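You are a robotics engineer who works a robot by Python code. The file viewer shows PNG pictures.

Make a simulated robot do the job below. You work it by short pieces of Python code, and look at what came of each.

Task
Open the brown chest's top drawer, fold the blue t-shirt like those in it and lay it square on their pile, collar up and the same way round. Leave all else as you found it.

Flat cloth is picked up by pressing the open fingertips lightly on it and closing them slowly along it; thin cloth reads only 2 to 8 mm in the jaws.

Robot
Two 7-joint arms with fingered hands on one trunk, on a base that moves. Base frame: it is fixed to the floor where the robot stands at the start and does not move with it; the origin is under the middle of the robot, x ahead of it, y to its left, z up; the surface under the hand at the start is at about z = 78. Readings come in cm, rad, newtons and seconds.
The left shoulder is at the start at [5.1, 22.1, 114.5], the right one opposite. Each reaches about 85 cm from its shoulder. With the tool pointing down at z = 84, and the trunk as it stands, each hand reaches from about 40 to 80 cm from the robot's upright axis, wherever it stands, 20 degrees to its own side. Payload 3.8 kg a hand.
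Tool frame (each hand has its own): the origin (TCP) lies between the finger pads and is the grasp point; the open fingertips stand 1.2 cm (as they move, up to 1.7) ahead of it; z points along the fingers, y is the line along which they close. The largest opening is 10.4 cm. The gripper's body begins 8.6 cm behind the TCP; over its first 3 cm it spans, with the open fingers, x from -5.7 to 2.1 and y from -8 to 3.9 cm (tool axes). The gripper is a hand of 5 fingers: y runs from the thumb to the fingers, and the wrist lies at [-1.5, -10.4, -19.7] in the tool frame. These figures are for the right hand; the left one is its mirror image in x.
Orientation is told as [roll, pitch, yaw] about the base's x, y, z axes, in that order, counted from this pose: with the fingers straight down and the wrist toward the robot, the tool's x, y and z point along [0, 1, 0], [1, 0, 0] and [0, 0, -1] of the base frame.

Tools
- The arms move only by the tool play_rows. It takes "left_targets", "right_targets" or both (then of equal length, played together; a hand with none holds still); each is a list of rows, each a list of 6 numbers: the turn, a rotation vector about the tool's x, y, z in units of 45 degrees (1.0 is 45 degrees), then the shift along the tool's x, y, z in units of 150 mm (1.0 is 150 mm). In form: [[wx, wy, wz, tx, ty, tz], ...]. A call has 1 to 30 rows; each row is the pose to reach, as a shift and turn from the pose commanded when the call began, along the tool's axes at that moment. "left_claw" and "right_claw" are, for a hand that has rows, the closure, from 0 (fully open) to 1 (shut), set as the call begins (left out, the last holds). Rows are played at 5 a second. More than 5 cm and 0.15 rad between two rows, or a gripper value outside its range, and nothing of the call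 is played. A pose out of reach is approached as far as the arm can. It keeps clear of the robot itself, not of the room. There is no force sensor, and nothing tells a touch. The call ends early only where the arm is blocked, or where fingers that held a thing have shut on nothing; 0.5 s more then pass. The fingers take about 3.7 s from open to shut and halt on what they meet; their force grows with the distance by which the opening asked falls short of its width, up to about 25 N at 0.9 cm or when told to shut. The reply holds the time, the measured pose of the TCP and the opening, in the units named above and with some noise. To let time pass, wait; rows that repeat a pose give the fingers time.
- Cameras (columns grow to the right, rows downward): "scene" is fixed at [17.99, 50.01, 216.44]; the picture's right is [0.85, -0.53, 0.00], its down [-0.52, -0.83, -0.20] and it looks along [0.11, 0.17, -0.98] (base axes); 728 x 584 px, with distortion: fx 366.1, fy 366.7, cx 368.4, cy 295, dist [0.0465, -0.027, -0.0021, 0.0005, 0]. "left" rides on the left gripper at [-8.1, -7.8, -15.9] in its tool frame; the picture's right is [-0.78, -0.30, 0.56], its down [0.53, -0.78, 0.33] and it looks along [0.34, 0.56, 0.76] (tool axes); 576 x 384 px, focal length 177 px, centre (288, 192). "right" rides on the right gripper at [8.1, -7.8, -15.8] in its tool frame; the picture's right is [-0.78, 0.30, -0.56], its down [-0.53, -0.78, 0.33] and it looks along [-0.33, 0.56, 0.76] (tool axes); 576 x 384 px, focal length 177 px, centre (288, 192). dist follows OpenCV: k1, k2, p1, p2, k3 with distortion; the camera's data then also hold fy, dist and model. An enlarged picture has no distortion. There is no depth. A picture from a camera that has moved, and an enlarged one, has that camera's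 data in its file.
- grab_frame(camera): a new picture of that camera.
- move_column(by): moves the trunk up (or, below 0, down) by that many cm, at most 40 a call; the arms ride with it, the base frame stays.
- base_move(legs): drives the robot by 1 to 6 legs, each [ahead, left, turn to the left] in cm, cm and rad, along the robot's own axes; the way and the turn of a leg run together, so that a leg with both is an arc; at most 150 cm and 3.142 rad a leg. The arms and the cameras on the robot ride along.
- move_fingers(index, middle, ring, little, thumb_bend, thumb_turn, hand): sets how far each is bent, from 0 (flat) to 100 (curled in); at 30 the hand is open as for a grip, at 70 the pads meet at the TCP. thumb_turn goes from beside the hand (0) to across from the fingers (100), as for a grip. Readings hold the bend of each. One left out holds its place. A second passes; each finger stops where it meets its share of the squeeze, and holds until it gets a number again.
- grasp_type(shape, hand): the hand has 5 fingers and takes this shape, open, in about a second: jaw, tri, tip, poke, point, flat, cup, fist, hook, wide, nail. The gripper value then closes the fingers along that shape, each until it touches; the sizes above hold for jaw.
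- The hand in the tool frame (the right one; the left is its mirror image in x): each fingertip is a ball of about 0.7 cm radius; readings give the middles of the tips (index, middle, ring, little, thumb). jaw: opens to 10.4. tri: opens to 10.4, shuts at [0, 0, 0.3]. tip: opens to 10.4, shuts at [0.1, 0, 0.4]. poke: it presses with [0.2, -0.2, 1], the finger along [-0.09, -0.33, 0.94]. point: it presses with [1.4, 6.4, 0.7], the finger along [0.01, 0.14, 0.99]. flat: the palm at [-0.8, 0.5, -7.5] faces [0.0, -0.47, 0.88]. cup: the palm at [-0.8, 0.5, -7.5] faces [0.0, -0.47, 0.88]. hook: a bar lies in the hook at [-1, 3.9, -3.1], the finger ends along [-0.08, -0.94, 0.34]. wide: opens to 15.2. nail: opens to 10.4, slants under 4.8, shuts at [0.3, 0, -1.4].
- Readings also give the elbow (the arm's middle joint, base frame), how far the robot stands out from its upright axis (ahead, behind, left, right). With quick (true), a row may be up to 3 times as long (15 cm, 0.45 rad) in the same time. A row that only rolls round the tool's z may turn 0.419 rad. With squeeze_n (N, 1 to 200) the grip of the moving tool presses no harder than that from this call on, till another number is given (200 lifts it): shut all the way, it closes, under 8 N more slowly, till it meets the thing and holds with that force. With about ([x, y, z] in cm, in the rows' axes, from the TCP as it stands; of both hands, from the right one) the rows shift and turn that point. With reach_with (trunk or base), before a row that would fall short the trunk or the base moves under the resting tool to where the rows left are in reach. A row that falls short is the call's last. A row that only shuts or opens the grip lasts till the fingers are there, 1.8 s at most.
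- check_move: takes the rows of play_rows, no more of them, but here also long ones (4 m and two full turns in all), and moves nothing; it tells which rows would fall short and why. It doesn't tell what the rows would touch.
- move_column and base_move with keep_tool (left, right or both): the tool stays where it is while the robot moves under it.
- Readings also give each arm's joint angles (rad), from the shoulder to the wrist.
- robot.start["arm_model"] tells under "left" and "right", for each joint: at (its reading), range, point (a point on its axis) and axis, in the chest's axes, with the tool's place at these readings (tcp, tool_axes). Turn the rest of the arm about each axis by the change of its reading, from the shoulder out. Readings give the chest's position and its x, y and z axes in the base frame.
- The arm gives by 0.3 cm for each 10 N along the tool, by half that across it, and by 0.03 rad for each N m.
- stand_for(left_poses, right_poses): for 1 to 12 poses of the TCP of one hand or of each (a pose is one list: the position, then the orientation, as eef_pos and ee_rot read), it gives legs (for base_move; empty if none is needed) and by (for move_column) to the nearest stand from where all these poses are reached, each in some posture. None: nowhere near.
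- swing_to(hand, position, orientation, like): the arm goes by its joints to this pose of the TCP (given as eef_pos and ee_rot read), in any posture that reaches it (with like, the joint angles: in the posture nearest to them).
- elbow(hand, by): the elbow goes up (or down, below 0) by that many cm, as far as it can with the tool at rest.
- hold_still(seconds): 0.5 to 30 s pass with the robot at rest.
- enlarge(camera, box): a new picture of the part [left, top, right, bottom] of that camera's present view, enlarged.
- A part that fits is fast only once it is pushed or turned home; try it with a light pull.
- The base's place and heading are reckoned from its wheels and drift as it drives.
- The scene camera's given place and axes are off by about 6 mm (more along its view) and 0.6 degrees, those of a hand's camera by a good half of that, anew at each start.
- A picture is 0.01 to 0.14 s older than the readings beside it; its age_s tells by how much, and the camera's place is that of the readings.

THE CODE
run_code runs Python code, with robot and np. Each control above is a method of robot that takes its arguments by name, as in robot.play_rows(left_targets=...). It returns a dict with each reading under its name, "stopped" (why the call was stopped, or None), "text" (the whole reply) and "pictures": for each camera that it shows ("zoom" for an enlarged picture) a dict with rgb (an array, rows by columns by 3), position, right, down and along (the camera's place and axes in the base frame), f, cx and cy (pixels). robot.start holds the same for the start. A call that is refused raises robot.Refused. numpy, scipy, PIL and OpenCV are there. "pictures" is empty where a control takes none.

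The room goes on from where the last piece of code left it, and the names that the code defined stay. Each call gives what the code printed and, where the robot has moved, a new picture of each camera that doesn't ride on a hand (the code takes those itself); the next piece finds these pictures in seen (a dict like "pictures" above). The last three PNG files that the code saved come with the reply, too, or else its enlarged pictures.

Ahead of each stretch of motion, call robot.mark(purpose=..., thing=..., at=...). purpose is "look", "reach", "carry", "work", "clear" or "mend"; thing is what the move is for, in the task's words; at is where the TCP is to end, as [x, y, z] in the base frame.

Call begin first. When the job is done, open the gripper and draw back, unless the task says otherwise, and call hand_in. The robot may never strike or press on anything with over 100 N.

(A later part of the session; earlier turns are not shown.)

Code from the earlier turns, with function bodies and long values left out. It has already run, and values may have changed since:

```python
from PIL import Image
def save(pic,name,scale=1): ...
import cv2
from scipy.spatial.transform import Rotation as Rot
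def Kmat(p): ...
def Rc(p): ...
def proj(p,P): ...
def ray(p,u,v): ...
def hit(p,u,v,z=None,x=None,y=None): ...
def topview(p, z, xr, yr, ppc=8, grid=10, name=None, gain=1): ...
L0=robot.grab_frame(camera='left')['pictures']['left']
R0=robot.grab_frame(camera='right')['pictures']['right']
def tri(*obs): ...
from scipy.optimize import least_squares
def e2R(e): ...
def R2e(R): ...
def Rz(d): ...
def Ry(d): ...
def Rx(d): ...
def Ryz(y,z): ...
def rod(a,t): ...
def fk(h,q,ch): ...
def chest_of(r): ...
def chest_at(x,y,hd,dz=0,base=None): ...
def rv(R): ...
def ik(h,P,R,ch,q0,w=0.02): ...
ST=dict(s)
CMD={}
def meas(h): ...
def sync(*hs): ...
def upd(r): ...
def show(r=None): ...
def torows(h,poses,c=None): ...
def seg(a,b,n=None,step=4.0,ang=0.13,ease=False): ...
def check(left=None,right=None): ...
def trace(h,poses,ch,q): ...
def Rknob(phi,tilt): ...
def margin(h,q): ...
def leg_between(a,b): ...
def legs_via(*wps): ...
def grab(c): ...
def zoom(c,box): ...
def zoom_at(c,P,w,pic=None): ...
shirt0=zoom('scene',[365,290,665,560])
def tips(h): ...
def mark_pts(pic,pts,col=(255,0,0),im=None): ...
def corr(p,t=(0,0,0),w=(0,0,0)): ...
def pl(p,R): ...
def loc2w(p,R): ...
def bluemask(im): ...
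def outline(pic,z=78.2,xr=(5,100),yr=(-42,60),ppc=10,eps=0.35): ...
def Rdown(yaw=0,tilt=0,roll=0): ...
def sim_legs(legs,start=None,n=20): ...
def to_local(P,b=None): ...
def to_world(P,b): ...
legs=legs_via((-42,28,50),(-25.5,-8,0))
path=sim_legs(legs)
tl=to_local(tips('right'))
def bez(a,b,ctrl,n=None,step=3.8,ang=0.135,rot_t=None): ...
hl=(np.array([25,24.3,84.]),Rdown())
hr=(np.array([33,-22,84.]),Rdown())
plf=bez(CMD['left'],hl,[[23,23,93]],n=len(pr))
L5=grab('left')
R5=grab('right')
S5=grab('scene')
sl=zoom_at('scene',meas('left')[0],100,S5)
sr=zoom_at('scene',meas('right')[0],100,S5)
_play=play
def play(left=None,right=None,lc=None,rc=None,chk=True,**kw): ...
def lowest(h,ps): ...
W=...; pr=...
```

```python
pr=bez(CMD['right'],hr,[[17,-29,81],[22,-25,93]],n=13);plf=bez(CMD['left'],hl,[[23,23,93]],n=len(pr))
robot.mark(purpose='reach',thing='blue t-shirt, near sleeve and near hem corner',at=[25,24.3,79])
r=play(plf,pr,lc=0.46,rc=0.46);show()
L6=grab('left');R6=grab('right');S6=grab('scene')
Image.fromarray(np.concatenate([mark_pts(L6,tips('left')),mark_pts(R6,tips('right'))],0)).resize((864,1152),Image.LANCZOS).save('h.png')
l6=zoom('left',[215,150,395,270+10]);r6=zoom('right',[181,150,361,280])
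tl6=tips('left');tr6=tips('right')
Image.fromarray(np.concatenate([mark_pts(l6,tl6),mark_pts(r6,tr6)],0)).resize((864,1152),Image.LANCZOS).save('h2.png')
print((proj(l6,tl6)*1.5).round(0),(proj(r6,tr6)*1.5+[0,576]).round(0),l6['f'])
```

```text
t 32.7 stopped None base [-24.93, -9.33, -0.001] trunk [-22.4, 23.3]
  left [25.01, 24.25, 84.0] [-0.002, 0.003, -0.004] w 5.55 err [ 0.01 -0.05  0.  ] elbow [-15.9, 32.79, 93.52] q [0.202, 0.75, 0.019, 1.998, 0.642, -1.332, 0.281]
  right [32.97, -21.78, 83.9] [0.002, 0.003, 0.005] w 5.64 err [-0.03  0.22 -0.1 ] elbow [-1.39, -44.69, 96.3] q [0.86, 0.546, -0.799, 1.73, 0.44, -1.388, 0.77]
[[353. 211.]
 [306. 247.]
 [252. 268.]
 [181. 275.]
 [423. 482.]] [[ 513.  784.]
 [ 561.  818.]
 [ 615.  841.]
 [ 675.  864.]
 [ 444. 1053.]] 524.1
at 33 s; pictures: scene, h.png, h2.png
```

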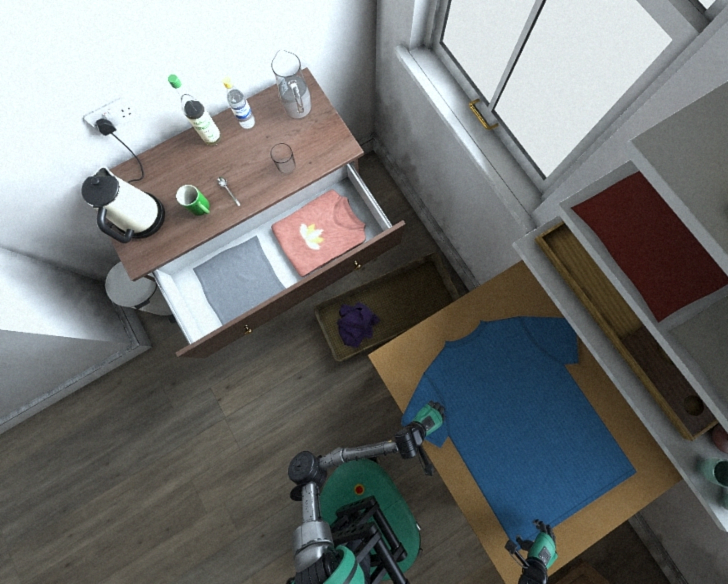

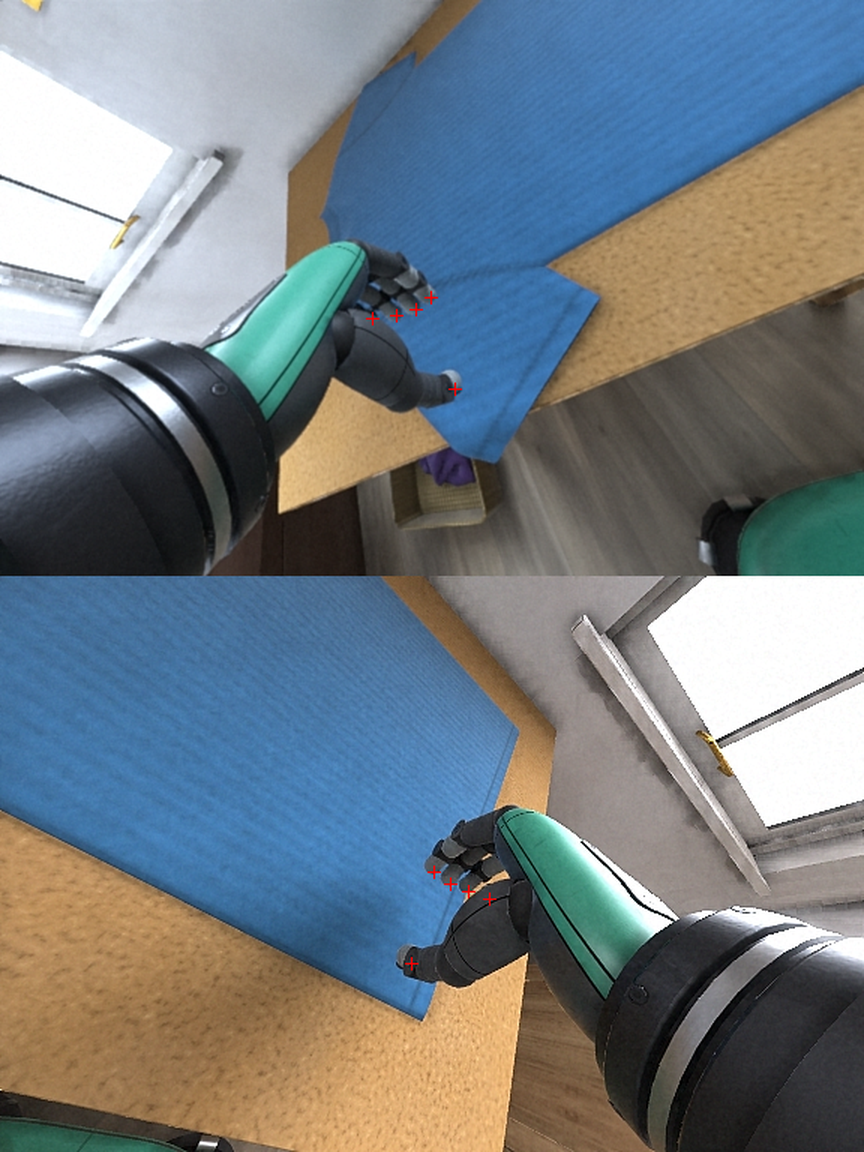

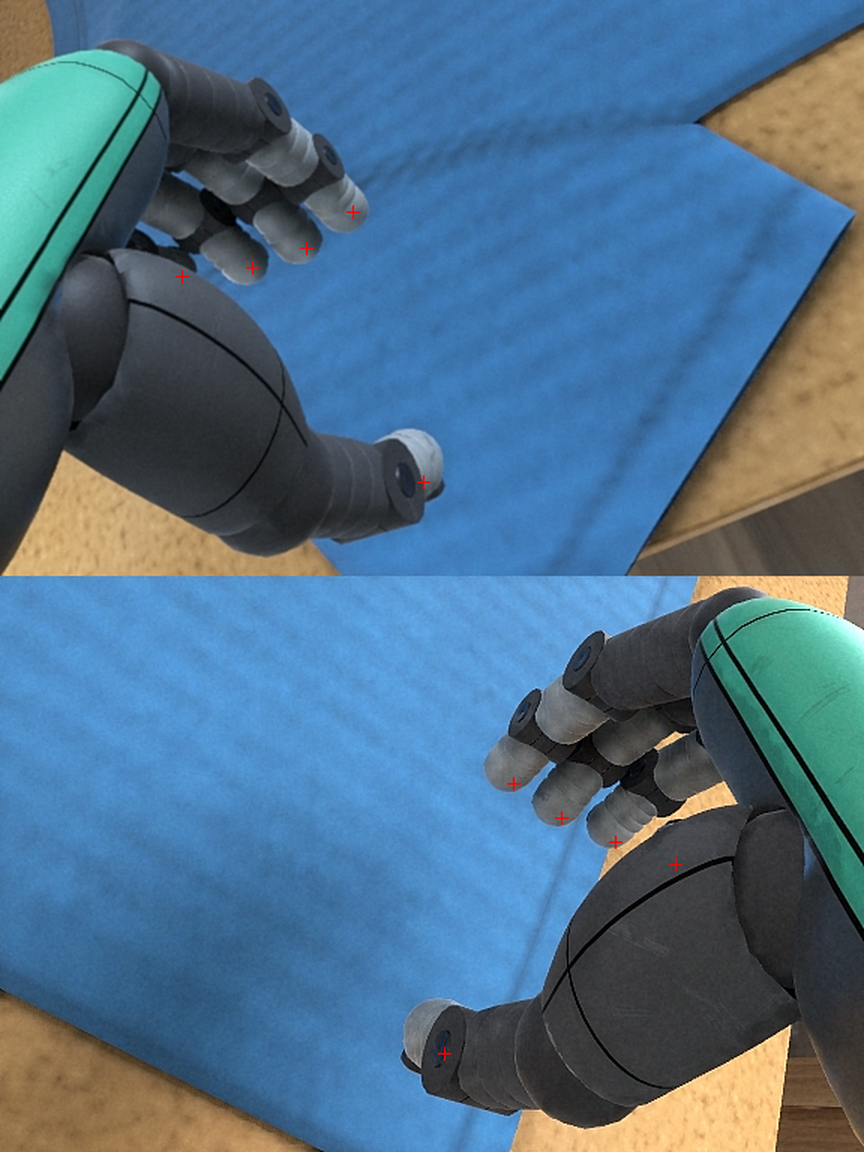

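```python
from scipy.ndimage import distance_transform_edt, map_coordinates
def contour_px(pic):
    im=cv2.GaussianBlur(pic['rgb'].astype('uint8'),(3,3),0).astype(float)
    d=im[...,2]-im[...,0]
    m=((d>18)&(im[...,2]-im[...,1]>5)).astype('uint8')
    c=max(cv2.findContours(m,cv2.RETR_EXTERNAL,cv2.CHAIN_APPROX_NONE)[0],key=cv2.contourArea)[:,0]
    out=[];H_,W_=m.shape;ds=cv2.GaussianBlur(d,(0,0),1.0)
    gy,gx=np.gradient(ds)
    for u,v in c[::3]:
        if not(5<u<W_-6 and 5<v<H_-6): continue
        n=-np.array([gx[v,u],gy[v,u]]);L=np.linalg.norm(n)
        if L<3: continue
        n/=L;t=np.linspace(-4,4,33);pr=map_coordinates(d,[v+t*n[1],u+t*n[0]],order=1)
        if pr[-1]>-45 or pr[0]<30: continue
        mid=(pr[0]+pr[-1])/2;i=np.argmax(pr<mid);tt=t[i-1]+(pr[i-1]-mid)/(pr[i-1]-pr[i])*.25
        out.append([u+tt*n[0]+.5,v+tt*n[1]+.5])
    return np.array(out)
def hits(p,uv,z):
    d=np.c_[(uv[:,0]-p['cx'])/p['f'],(uv[:,1]-p['cy'])/p['f'],np.ones(len(uv))]@Rc(p);o=np.asarray(p['position'])
    return o+d*((z-o[2])/d[:,2])[:,None]
from scipy.spatial import cKDTree
cs=contour_px(shirt0);views=[('left',L0,0),('right',R0,0),('left',L5,1),('right',R5,1),('left',L6,1),('right',R6,1)]
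cv_=[contour_px(v[1]) for v in views];print(len(cs),[len(c) for c in cv_])
tipobs=[('left',l6,tl6[:3],np.array([(345,208),(297,240),(244,261)])/1.5),('right',r6,tr6[:3],(np.array([(509,767),(557,802),(611,825)])-[0,576])/1.5)]
def unpack(x): return dict(left=x[0:6],right=x[6:12],scene=x[12:18],z=78.3+x[18],odo=x[19:22],arm=x[22:].reshape(-1,3))
def odo_apply(P,o,c=(-25,-9,0)): return (P-c)@Rz(np.degrees(o[2])).T+c+np.array([o[0],o[1],0])
def res(x):
    U=unpack(x);Ps=hits(corr(shirt0,U['scene'][:3],U['scene'][3:]),cs,U['z'])[:,:2]
    T=cKDTree(Ps);tan=np.roll(Ps,-2,0)-np.roll(Ps,2,0);nrm=np.c_[-tan[:,1],tan[:,0]];nrm/=np.linalg.norm(nrm,axis=1)[:,None]
    out=[]
    for i,((h,p,k),c) in enumerate(zip(views,cv_)):
        q=corr(p,U[h][:3],U[h][3:]);q['position']=q['position']+U['arm'][i];P=hits(q,c,U['z']);dist=np.linalg.norm(P-q['position'],axis=1)
        if k: P=odo_apply(P,U['odo'])
        dd,j=T.query(P[:,:2]);e=((P[:,:2]-Ps[j])*nrm[j]).sum(1)
        out.append(np.clip(e/(0.15+0.15*(dist/30)**2),-6,6)*0.35)
    for h,p,T3,uv in tipobs: out.append(((proj(corr(p,U[h][:3],U[h][3:]),T3)-uv)/1.5).ravel())
    sg=np.r_[[.3]*3,[.006]*3,[.3]*3,[.006]*3,[.5,.5,1.],[.008]*3,.7,2,2,.03,[.25]*18]
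    return np.r_[np.concatenate(out),x/sg]
o=least_squares(res,np.zeros(40),loss='soft_l1',x_scale=np.r_[[.3]*3,[.006]*3,[.3]*3,[.006]*3,[.5,.5,1.],[.008]*3,.7,2,2,.03,[.25]*18])
U=unpack(o.x)
for k,v in U.items(): print(k,np.round(v,4))
def cc(p,h): return corr(p,U[h][:3],U[h][3:])
def overlay(im,pts,xr,yr,ppc,col=(255,0,0)):
    for P in pts: cv2.circle(im,(int(round((yr[1]-P[1])*ppc)),int(round((xr[1]-P[0])*ppc))),max(2,int(.7*ppc)),col,1)
    return im
t1=overlay(topview(cc(L6,'left'),U['z'],(12,40),(8,38),ppc=18,grid=5),tl6,(12,40),(8,38),18)
t2=overlay(topview(cc(R6,'right'),U['z'],(17,45),(-35,-5),ppc=18,grid=5),tr6,(17,45),(-35,-5),18)
Image.fromarray(np.concatenate([t1,t2],1)).save('t1.png')
```

```text
412 [169, 141, 187, 112, 151, 150]
left [ 0.2521  0.261  -0.7955  0.008   0.0008 -0.0069]
right [ 0.0506  0.1559  0.1618 -0.0141  0.0023 -0.0063]
scene [-0.2079 -0.0084 -0.6231 -0.0039 -0.0018  0.0016]
z 78.3386
odo [1.3702 0.8698 0.0061]
arm [[ 0.0531 -0.0685  0.0229]
 [-0.0265  0.0324 -0.1249]
 [-0.1188 -0.0185  0.037 ]
 [ 0.0189 -0.0178 -0.0626]
 [ 0.1736 -0.1593  0.3922]
 [-0.0368  0.2685 -0.1611]]
at 33 s; pictures: t1.png
```

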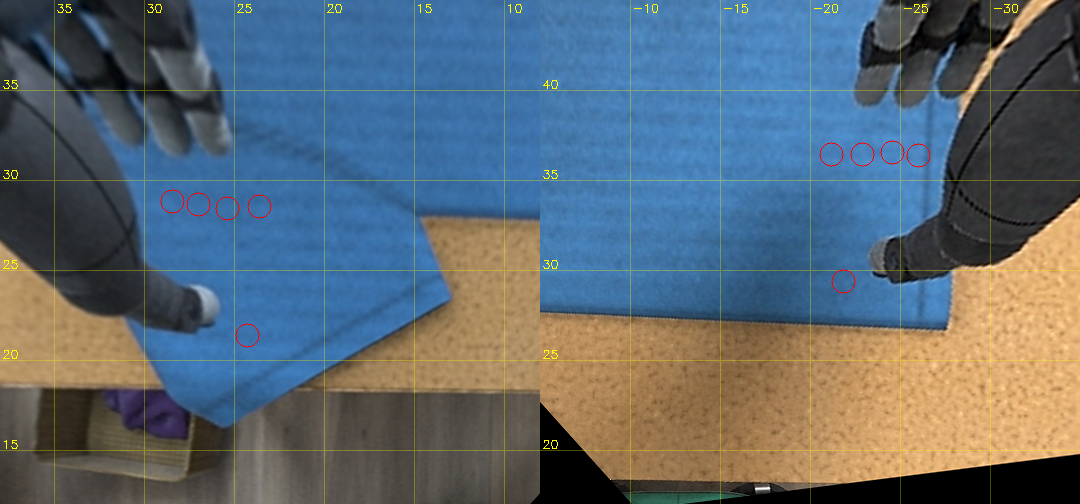

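```python
gl=np.array([22.8,23.0,79.5]);gr=np.array([31.1,-24.2,79.5]);RD=Rdown()
robot.mark(purpose='reach',thing='blue t-shirt, near sleeve and near hem corner',at=list(gl))
def down_path(h,g,R): 
    p0=CMD[h][0];return [(np.r_[p0[:2]+(g[:2]-p0[:2])*a,g[2]+(p0[2]-g[2])*b],R) for a,b in((.55,.7),(.9,.38),(1,.16),(1,.05),(1,0))]
def contact():
    for h in('left','right'):
        p,R=meas(h);print(' ',h,'cmd z %.2f'%CMD[h][0][2],'err',(p-CMD[h][0]).round(2),'rot',rv(CMD[h][1].T@R).round(3),'w',ST[h+'_grip_width'],'tips z',tips(h)[[0,1,4],2].round(2))
contact()
r=play(down_path('left',gl,RD),down_path('right',gr,RD));contact()
```

```text
left cmd z 84.00 err [ 0.01 -0.05  0.  ] rot [ 0.003 -0.002  0.004] w 5.55 tips z [83.63 83.58 83.78]
  right cmd z 84.00 err [-0.03  0.22 -0.1 ] rot [ 0.003  0.002 -0.005] w 5.64 tips z [83.51 83.47 83.6 ]
  left cmd z 79.50 err [ 0.02 -0.01 -0.01] rot [0.003 0.    0.002] w 5.55 tips z [79.12 79.07 79.27]
  right cmd z 79.50 err [0.03 0.19 0.19] rot [-0.007  0.003 -0.005] w 5.64 tips z [79.34 79.29 79.35]
at 34 s; pictures: scene
```

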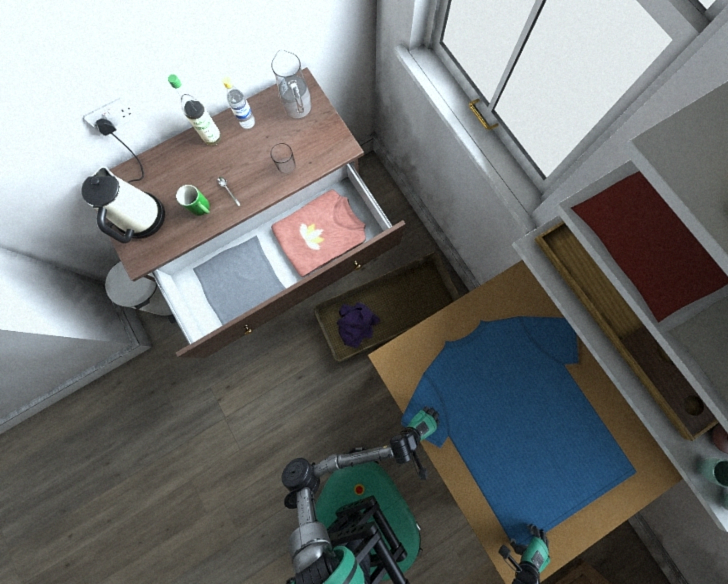

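```python
gl[2]=79.0
r=play([(gl.copy(),RD)]*2,None);contact()
def handzoom(name='h.png'):
    l=zoom('left',[215,150,395,280]);r_=zoom('right',[181,150,361,280])
    Image.fromarray(np.concatenate([l['rgb'],r_['rgb']],0).astype('uint8')).resize((864,1152),Image.LANCZOS).save(name)
handzoom()
```

```text
left cmd z 79.00 err [ 0.03 -0.03  0.  ] rot [0.002 0.    0.002] w 5.55 tips z [78.63 78.58 78.78]
  right cmd z 79.50 err [0.02 0.2  0.2 ] rot [-0.007  0.003 -0.005] w 5.61 tips z [79.4  79.3  79.36]
at 35 s; pictures: scene, h.png
```

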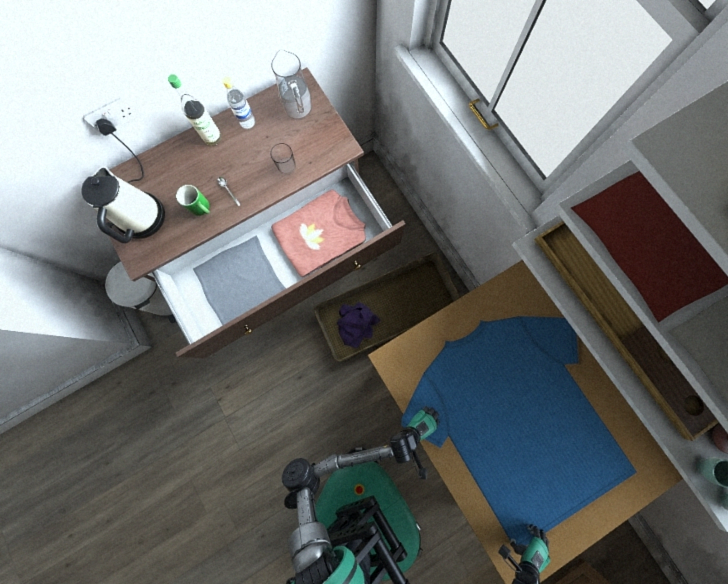

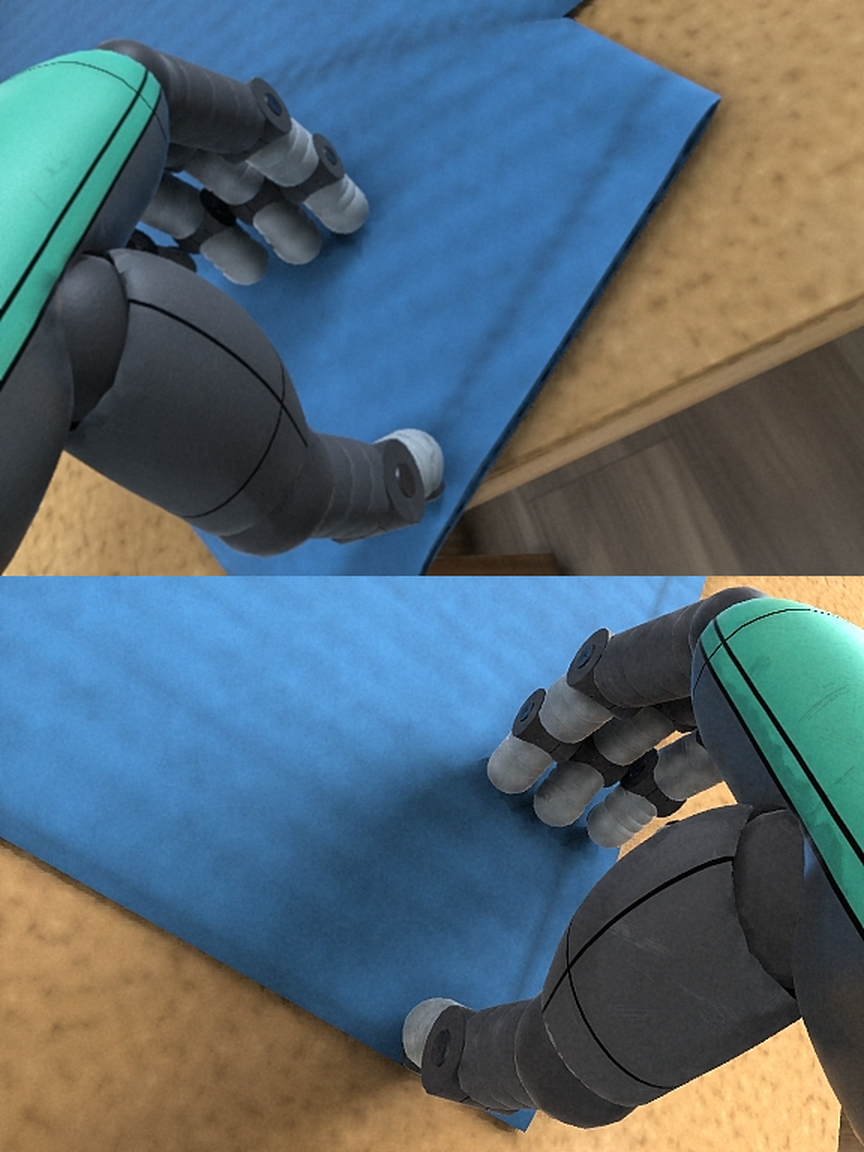

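```python
for z in (78.5,78.15):
    gl[2]=z;r=play([(gl.copy(),RD)],None);contact()
    if meas('left')[0][2]-z>0.13: break
handzoom()
```

```text
left cmd z 78.50 err [ 0.02 -0.02  0.35] rot [-0.002  0.002  0.003] w 5.55 tips z [78.5  78.45 78.61]
  right cmd z 79.50 err [-0.02  0.16  0.2 ] rot [-0.007  0.003 -0.005] w 5.67 tips z [79.32 79.3  79.36]
at 36 s; pictures: scene, h.png
```

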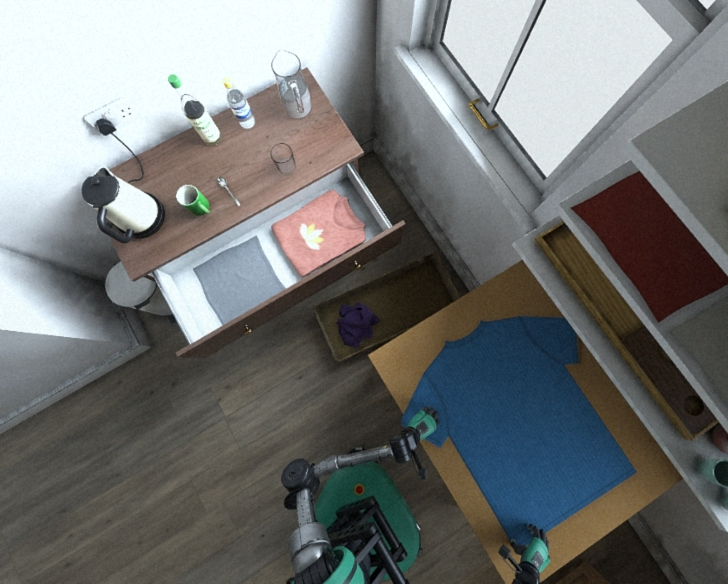

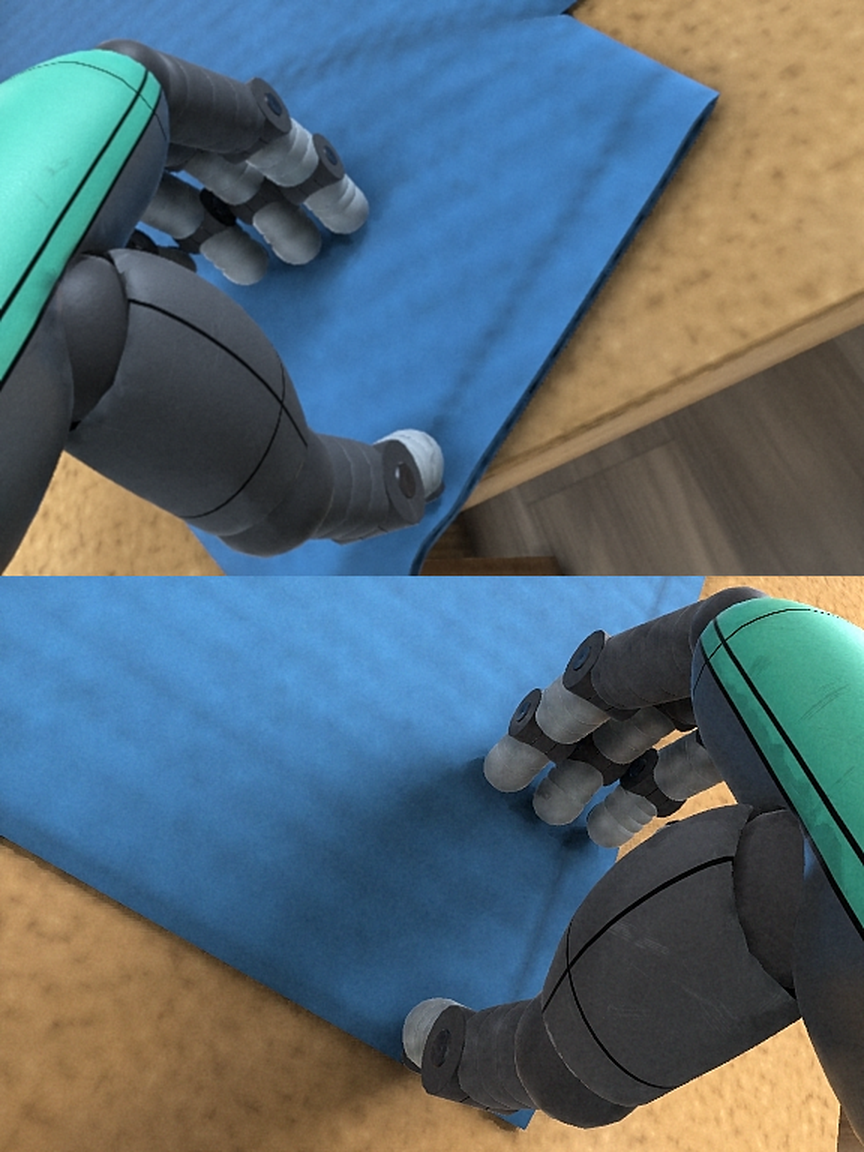

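```python
gl[2]=78.6
r=play([(gl.copy(),RD)]*11,[(gr.copy(),RD)]*11,lc=1,rc=1);contact()
print(ST['left_fingertips'],ST['right_fingertips'])
handzoom()
```

```text
left cmd z 78.60 err [ 0.   -0.07  0.33] rot [-0.002 -0.     0.003] w 0.0 tips z [78.44 78.5  78.49]
  right cmd z 79.50 err [-0.04  0.16  0.25] rot [-0.002  0.005 -0.005] w 0.0 tips z [79.26 79.28 79.31]
[[-0.63, 0.38, 0.49], [1.11, 0.44, 0.43], [2.69, -0.01, 0.13], [4.3, 0.12, -1.18], [0.12, -1.0, 0.44]] [[0.55, 0.5, 0.49], [-1.07, 0.67, 0.47], [-2.68, 0.0, 0.18], [-4.28, 3.99, -1.22], [0.0, -1.22, 0.44]]
at 41 s; pictures: scene, h.png
```

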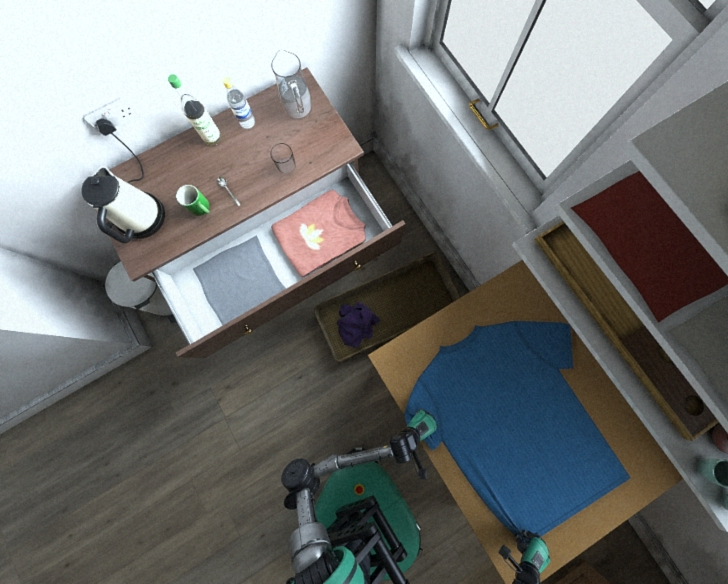

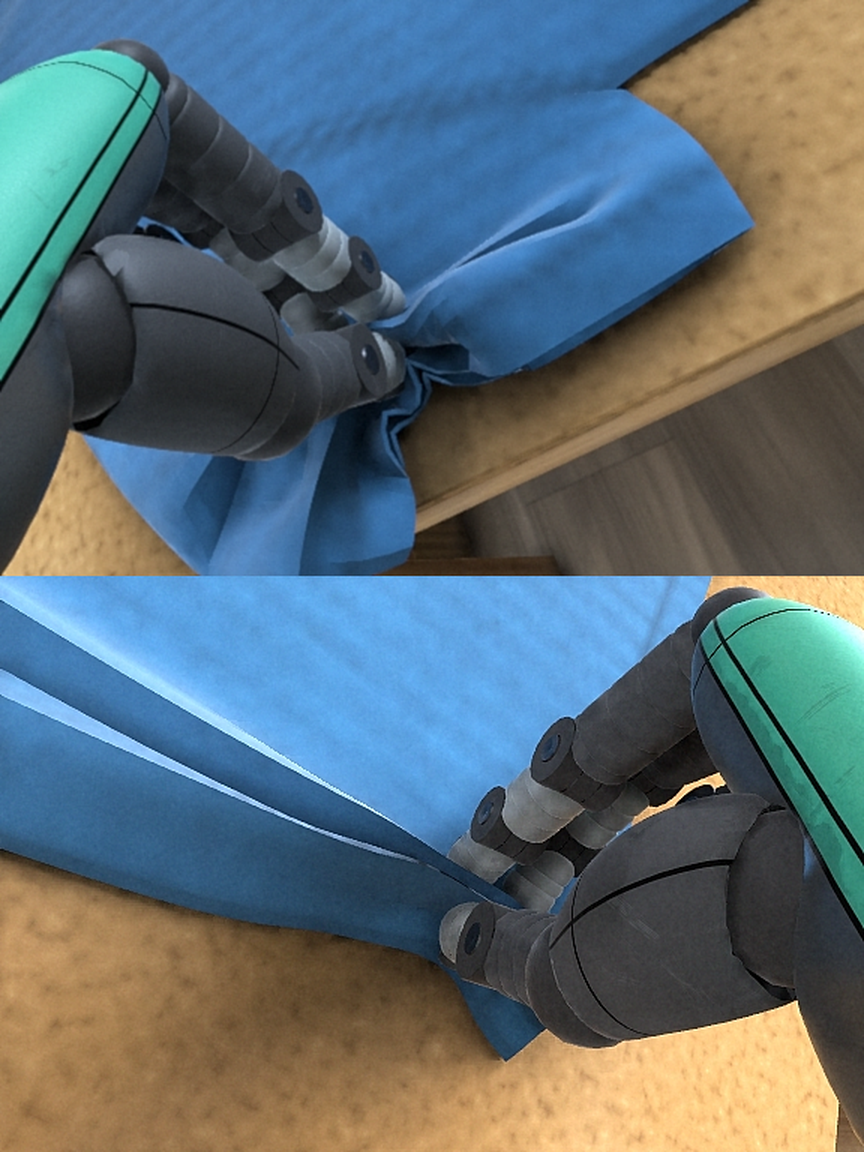

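```python
ODO=dict(R=Rz(np.degrees(U['odo'][2])),t=None)
c0=np.array([-25,-9,0.]);ODO['t']=c0+np.array([U['odo'][0],U['odo'][1],0])-ODO['R']@c0   # true = R*odo + t
def so(p):
    q=cc(p,'scene');q['position']=ODO['R'].T@(q['position']-ODO['t'])
    for k in('right','down','along'): q[k]=ODO['R'].T@q[k]
    return q
def shirtview(name='t1.png',z=78.4,xr=(0,96),yr=(-42,58),box=[355,290,685,584-30],eps=0.35,pr=True,grid=10):
    zp=zoom('scene',[345,290,700,574]);q=so(zp)
    topview(q,z,xr,yr,ppc=9,name=name,grid=grid)
    if pr: print(outline(q,z,xr,yr,eps=eps).round(1).tolist())
    return q
print(outline(so(shirt0),78.4).round(1).tolist())
q=shirtview()
```

```text
[[89.5, 25.8], [75.9, 35.1], [64.9, 39.7], [62.3, 41.8], [59.0, 40.3], [55.5, 39.9], [49.9, 40.7], [46.9, 42.5], [44.5, 40.8], [33.1, 37.2], [17.8, 28.7], [16.4, 26.0], [23.4, 13.1], [27.7, 14.5], [28.4, 14.3], [26.7, -26.8], [28.3, -27.3], [76.2, -29.3], [78.1, 11.8], [78.7, 12.4], [82.9, 10.3], [83.6, 10.8], [89.5, 19.3]]
[[89.2, 23.0], [87.0, 25.3], [73.5, 34.5], [62.5, 39.1], [59.5, 41.4], [55.9, 39.8], [51.2, 39.5], [47.0, 40.3], [43.9, 42.0], [41.5, 40.3], [30.0, 36.6], [22.3, 31.8], [19.0, 28.9], [17.9, 25.4], [24.8, 27.5], [26.2, 25.8], [27.3, 23.1], [27.0, 19.8], [26.2, 18.9], [20.0, 18.0], [20.8, 13.7], [25.5, 14.2], [26.2, -8.4], [27.6, -17.7], [29.4, -23.0], [32.0, -23.0], [35.6, -26.5], [36.0, -27.8], [73.2, -29.6], [75.4, 11.8], [75.9, 12.1], [80.3, 10.0]]
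at 41 s; pictures: t1.png
```

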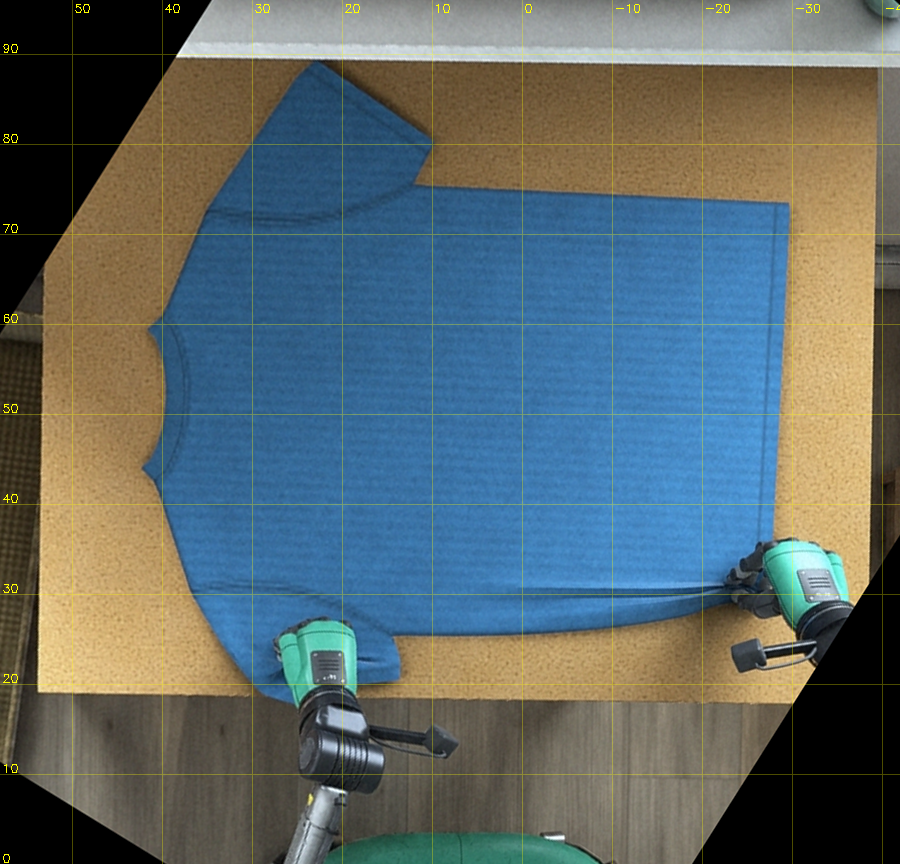

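```python
ts=np.linspace(0,1,11)[1:];e=ts*ts*(3-2*ts)
pL=[(gl+np.array([-13.3*a,0.3*a,3.0*min(1,t*3.3)]),RD) for a,t in zip(e,ts)]
pR=[(gr+np.array([-11.9*a,0.3*a,2.5*min(1,t*3.3)]),RD) for a,t in zip(e,ts)]
robot.mark(purpose='work',thing='blue t-shirt: draw it nearer',at=list(pL[-1][0]))
r=play(pL,pR);show()
q=shirtview();handzoom()
```

```text
t 43.2 stopped None base [-24.93, -9.33, -0.001] trunk [-22.4, 23.3]
  left [9.54, 23.3, 81.61] [0.004, 0.002, 0.002] w 0.0 err [0.04 0.   0.01] elbow [-32.59, 30.8, 94.91] q [-0.539, 0.616, 0.435, 2.475, 0.606, -1.211, 0.26]
  right [19.21, -23.82, 81.9] [0.003, 0.0, 0.007] w 0.0 err [ 0.01  0.08 -0.1 ] elbow [-10.11, -51.81, 95.99] q [0.534, 0.845, -0.768, 2.257, 0.358, -1.442, 0.988]
[[75.3, 25.2], [60.1, 35.5], [48.6, 40.0], [45.8, 42.1], [42.6, 40.5], [37.7, 40.0], [33.4, 40.7], [30.3, 42.4], [27.8, 40.5], [15.8, 36.4], [5.2, 28.7], [4.6, 27.8], [4.4, 25.6], [10.9, 27.2], [13.3, 23.4], [12.7, 19.2], [11.2, 18.2], [7.4, 17.5], [8.4, 14.0], [9.9, 13.3], [12.1, 13.9], [12.5, 13.5], [12.9, 1.8], [14.2, -9.1], [16.2, -19.5], [18.0, -23.7], [20.3, -24.4], [20.2, -25.1], [23.6, -27.8], [61.5, -28.2], [62.4, 12.8], [63.0, 13.2], [67.5, 11.3], [75.5, 23.4], [75.8, 24.5]]
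at 46 s; pictures: scene, t1.png, h.png
```

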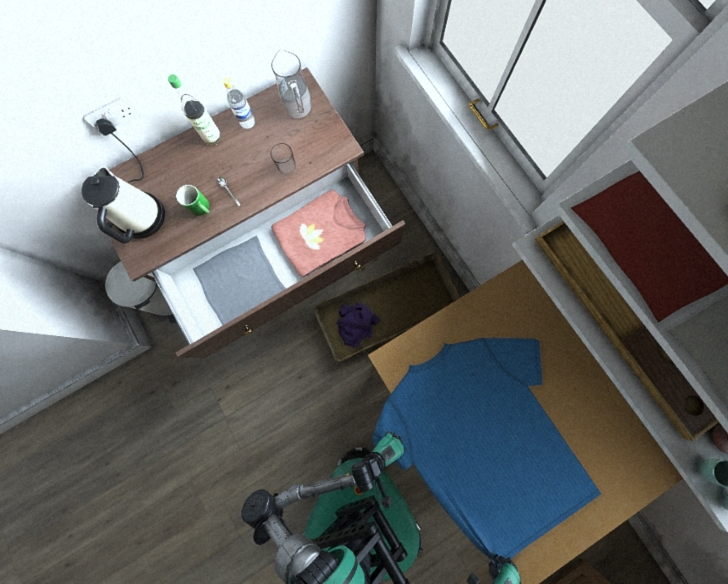

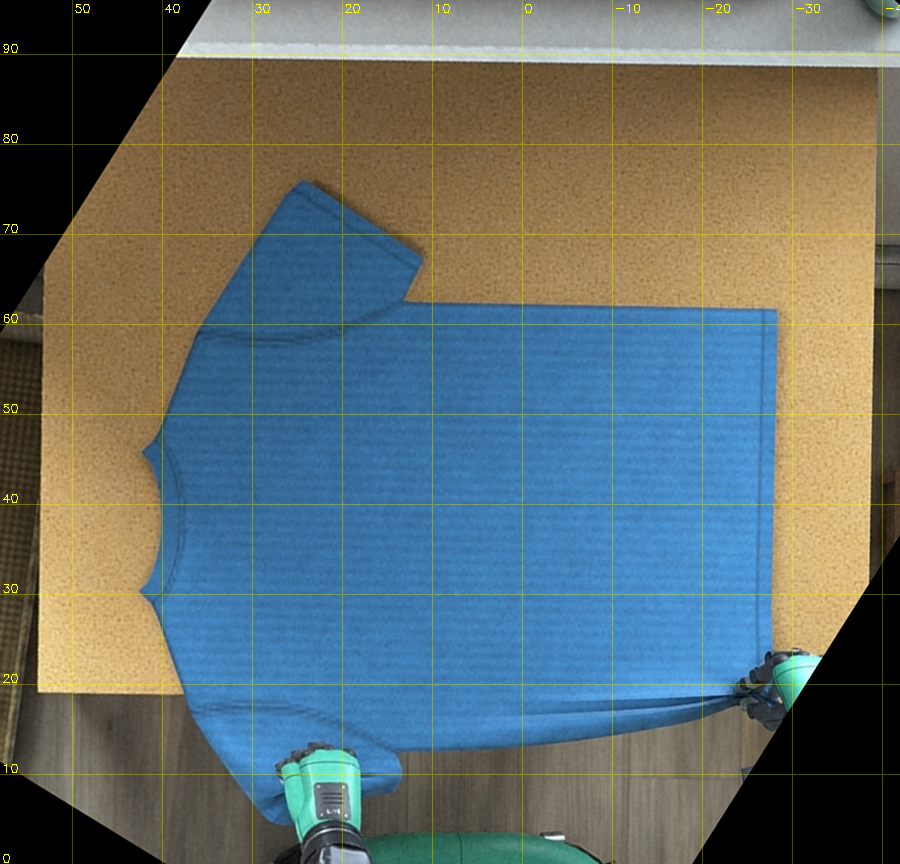

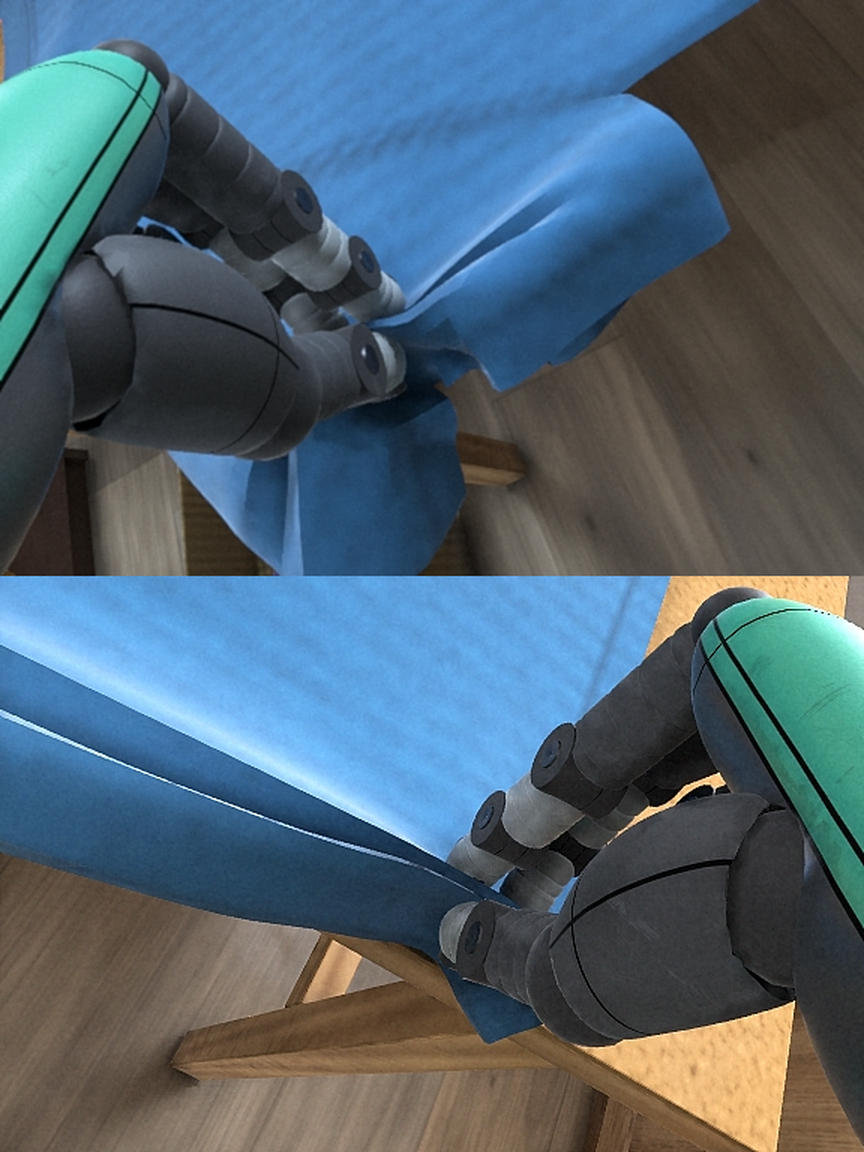

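```python
def arc(p0,p1,hgt,t):
    a=(1-np.cos(np.pi*t))/2;p=np.array(p0)*(1-a)+np.array(p1)*a;p[2]+=hgt*np.sin(np.pi*t);return p
l0=CMD['left'][0].copy();r0=CMD['right'][0].copy()
l1=np.array([38.4,22.7,81.9]);r1=np.array([28.8,-24.0,82.6])
N=20;TL=-68
foldL=[(arc(l0,l1,9.0,t),Rdown(0,TL*t)) for t in np.arange(1,N+1)/N]
foldR=[(arc(r0,r1,2.4,t),Rdown(0,TL*t)) for t in np.arange(1,N+1)/N]
k=12
chA=chest_of(ST);chB=chest_at(-4,-1,0)
for h,pp in(('left',foldL),('right',foldR)):
    o1=trace(h,pp[:k],chA,ST[h+'_joint angles'])
    q=o1[-1][0]
    for f in np.linspace(0,1,6)[1:]: q=ik(h,*pp[k-1],chest_at(-25+21*f,-9.3+8.3*f,0),q)[0]
    ex=[(pp[-1][0]+[6,0,3],Rdown(0,-55))]
    o2=trace(h,pp[k-1:]+ex,chB,q)
    for (p,_),o in list(zip(pp[:k],o1))[1::2]+list(zip(pp[k-1:]+ex,o2))[::2]+[(ex[0],o2[-1])]: print(h,p.round(1),o[0].round(2),round(o[1],2),round(o[2],3),'elbow',o[3][3].round(0))
print(check(foldL[:k],foldR[:k])[:200])
```

```text
left [10.2 23.3 84.4] [-0.38  0.75  0.42  2.45  0.74 -1.43  0.34] 0.0 0.0 elbow [-28.  34.  95.]
left [12.3 23.2 86.9] [-0.11  0.9   0.29  2.34  0.88 -1.61  0.43] 0.0 0.0 elbow [-22.  36.  97.]
left [15.5 23.2 88.9] [ 0.26  0.94  0.03  2.15  0.96 -1.77  0.45] 0.0 0.0 elbow [-15.  37.  98.]
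left [19.5 23.1 90.3] [ 0.61  0.85 -0.2   1.9   0.95 -1.91  0.4 ] 0.0 0.0 elbow [-9. 35. 98.]
left [23.9 23.  90.8] [ 0.88  0.74 -0.38  1.58  0.9  -1.99  0.31] 0.0 0.0 elbow [ -3.  32. 100.]
left [28.4 22.9 90.4] [ 1.13  0.6  -0.54  1.19  0.85 -1.98  0.2 ] 0.0 0.0 elbow [  2.  28. 103.]
left [28.4 22.9 90.4] [ 0.63  1.06 -0.45  2.24  1.31 -1.95  0.87] 0.0 0.0 elbow [ 11.  46. 102.]
left [32.4 22.8 89.1] [ 0.85  0.96 -0.68  1.97  1.33 -1.99  0.79] 0.0 0.0 elbow [ 15.  44. 102.]
left [35.6 22.8 87.2] [ 1.01  0.86 -0.86  1.71  1.35 -1.99  0.71] 0.0 0.0 elbow [ 18.  42. 102.]
left [37.7 22.7 84.7] [ 1.1   0.76 -0.99  1.46  1.37 -1.99  0.62] 0.0 0.0 elbow [ 21.  39. 103.]
left [38.4 22.7 81.9] [ 1.14  0.66 -1.1   1.23  1.39 -1.99  0.53] 0.0 0.0 elbow [ 23.  37. 102.]
left [44.4 22.7 84.9] [ 1.25  0.64 -1.07  1.21  1.3  -1.9   0.49] 0.0 0.0 elbow [ 24.  36. 104.]
right [ 19.4 -23.9  82.8] [ 0.61  0.79 -0.74  2.19  0.51 -1.55  0.93] 0.0 0.0 elbow [ -8. -51.  96.]
right [ 20.1 -23.9  83.5] [ 0.7   0.73 -0.73  2.09  0.63 -1.65  0.87] 0.0 0.0 elbow [ -6. -49.  96.]
right [ 21.2 -23.9  84.1] [ 0.78  0.66 -0.72  1.96  0.73 -1.73  0.81] 0.0 0.0 elbow [ -4. -48.  96.]
right [ 22.5 -23.9  84.5] [ 0.87  0.59 -0.73  1.79  0.81 -1.81  0.75] 0.0 0.0 elbow [ -2. -46.  97.]
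right [ 24.  -23.9  84.7] [ 0.95  0.51 -0.74  1.6   0.86 -1.87  0.68] 0.0 0.0 elbow [  1. -44.  98.]
right [ 25.5 -24.   84.7] [ 1.04  0.43 -0.75  1.39  0.89 -1.91  0.61] 0.0 0.0 elbow [  3. -42.  99.]
right [ 25.5 -24.   84.7] [ 0.36  1.04 -0.39  2.31  1.14 -1.86  0.86] 0.0 0.0 elbow [  7. -48. 100.]
right [ 26.8 -24.   84.4] [ 0.48  0.94 -0.47  2.16  1.18 -1.97  0.82] 0.0 0.0 elbow [ 10. -46.  98.]
right [ 27.9 -24.   84. ] [ 0.63  0.93 -0.63  2.01  1.27 -1.99  0.81] 0.0 0.0 elbow [ 12. -45.  99.]
right [ 28.6 -24.   83.3] [ 0.78  0.91 -0.8   1.87  1.36 -1.99  0.79] 0.0 0.0 elbow [ 14. -45. 100.]
right [ 28.8 -24.   82.6] [ 0.89  0.89 -0.95  1.74  1.45 -1.99  0.77] 0.0 0.0 elbow [ 16. -44. 101.]
right [ 34.8 -24.   85.6] [ 1.    0.87 -0.91  1.73  1.36 -1.94  0.73] 0.0 0.0 elbow [ 18. -44. 102.]
every row is in reach
left fingertips at the last pose, as now bent (base frame): [[28.5, 22.3, 89.7], [28.5, 24.0, 89.8], [28.4, 25.6, 90.3], [29.3, 27.1, 91.2], [27.5, 23.0, 90.7]]
right fingertips
at 49 s; pictures: scene
```

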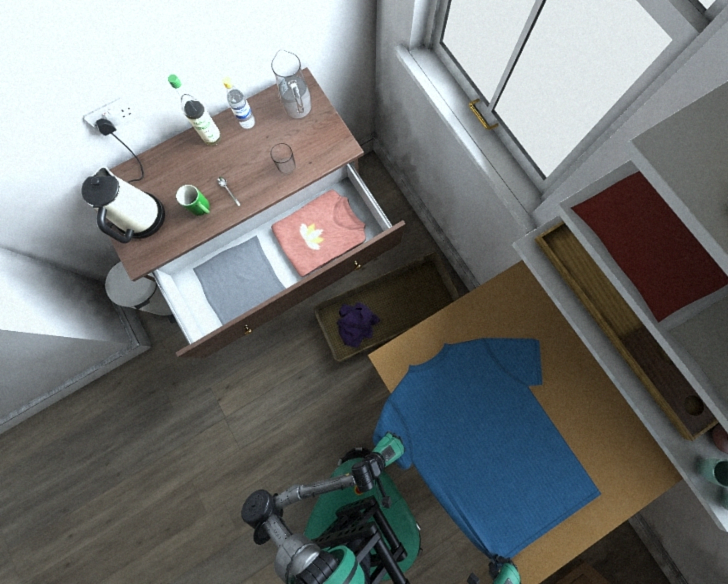

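```python
robot.mark(purpose='work',thing='blue t-shirt: fold the near side in',at=list(l1))
r=play(foldL[:k],foldR[:k]);show()
q=shirtview('t0.png',pr=False);handzoom()
```

```text
t 53.0 stopped None base [-24.94, -9.33, -0.001] trunk [-22.4, 23.3]
  left [28.48, 22.94, 90.37] [0.002, 0.714, 0.002] w 0.0 err [0.06 0.03 0.01] elbow [1.8, 29.8, 104.99] q [1.21, 0.686, -0.737, 1.178, 1.023, -1.908, 0.255]
  right [25.49, -23.78, 84.6] [-0.005, 0.712, 0.0] w 0.0 err [ 0.01  0.19 -0.08] elbow [2.91, -42.0, 99.79] q [1.068, 0.445, -0.808, 1.381, 0.935, -1.885, 0.625]
at 56 s; pictures: scene, t0.png, h.png
```

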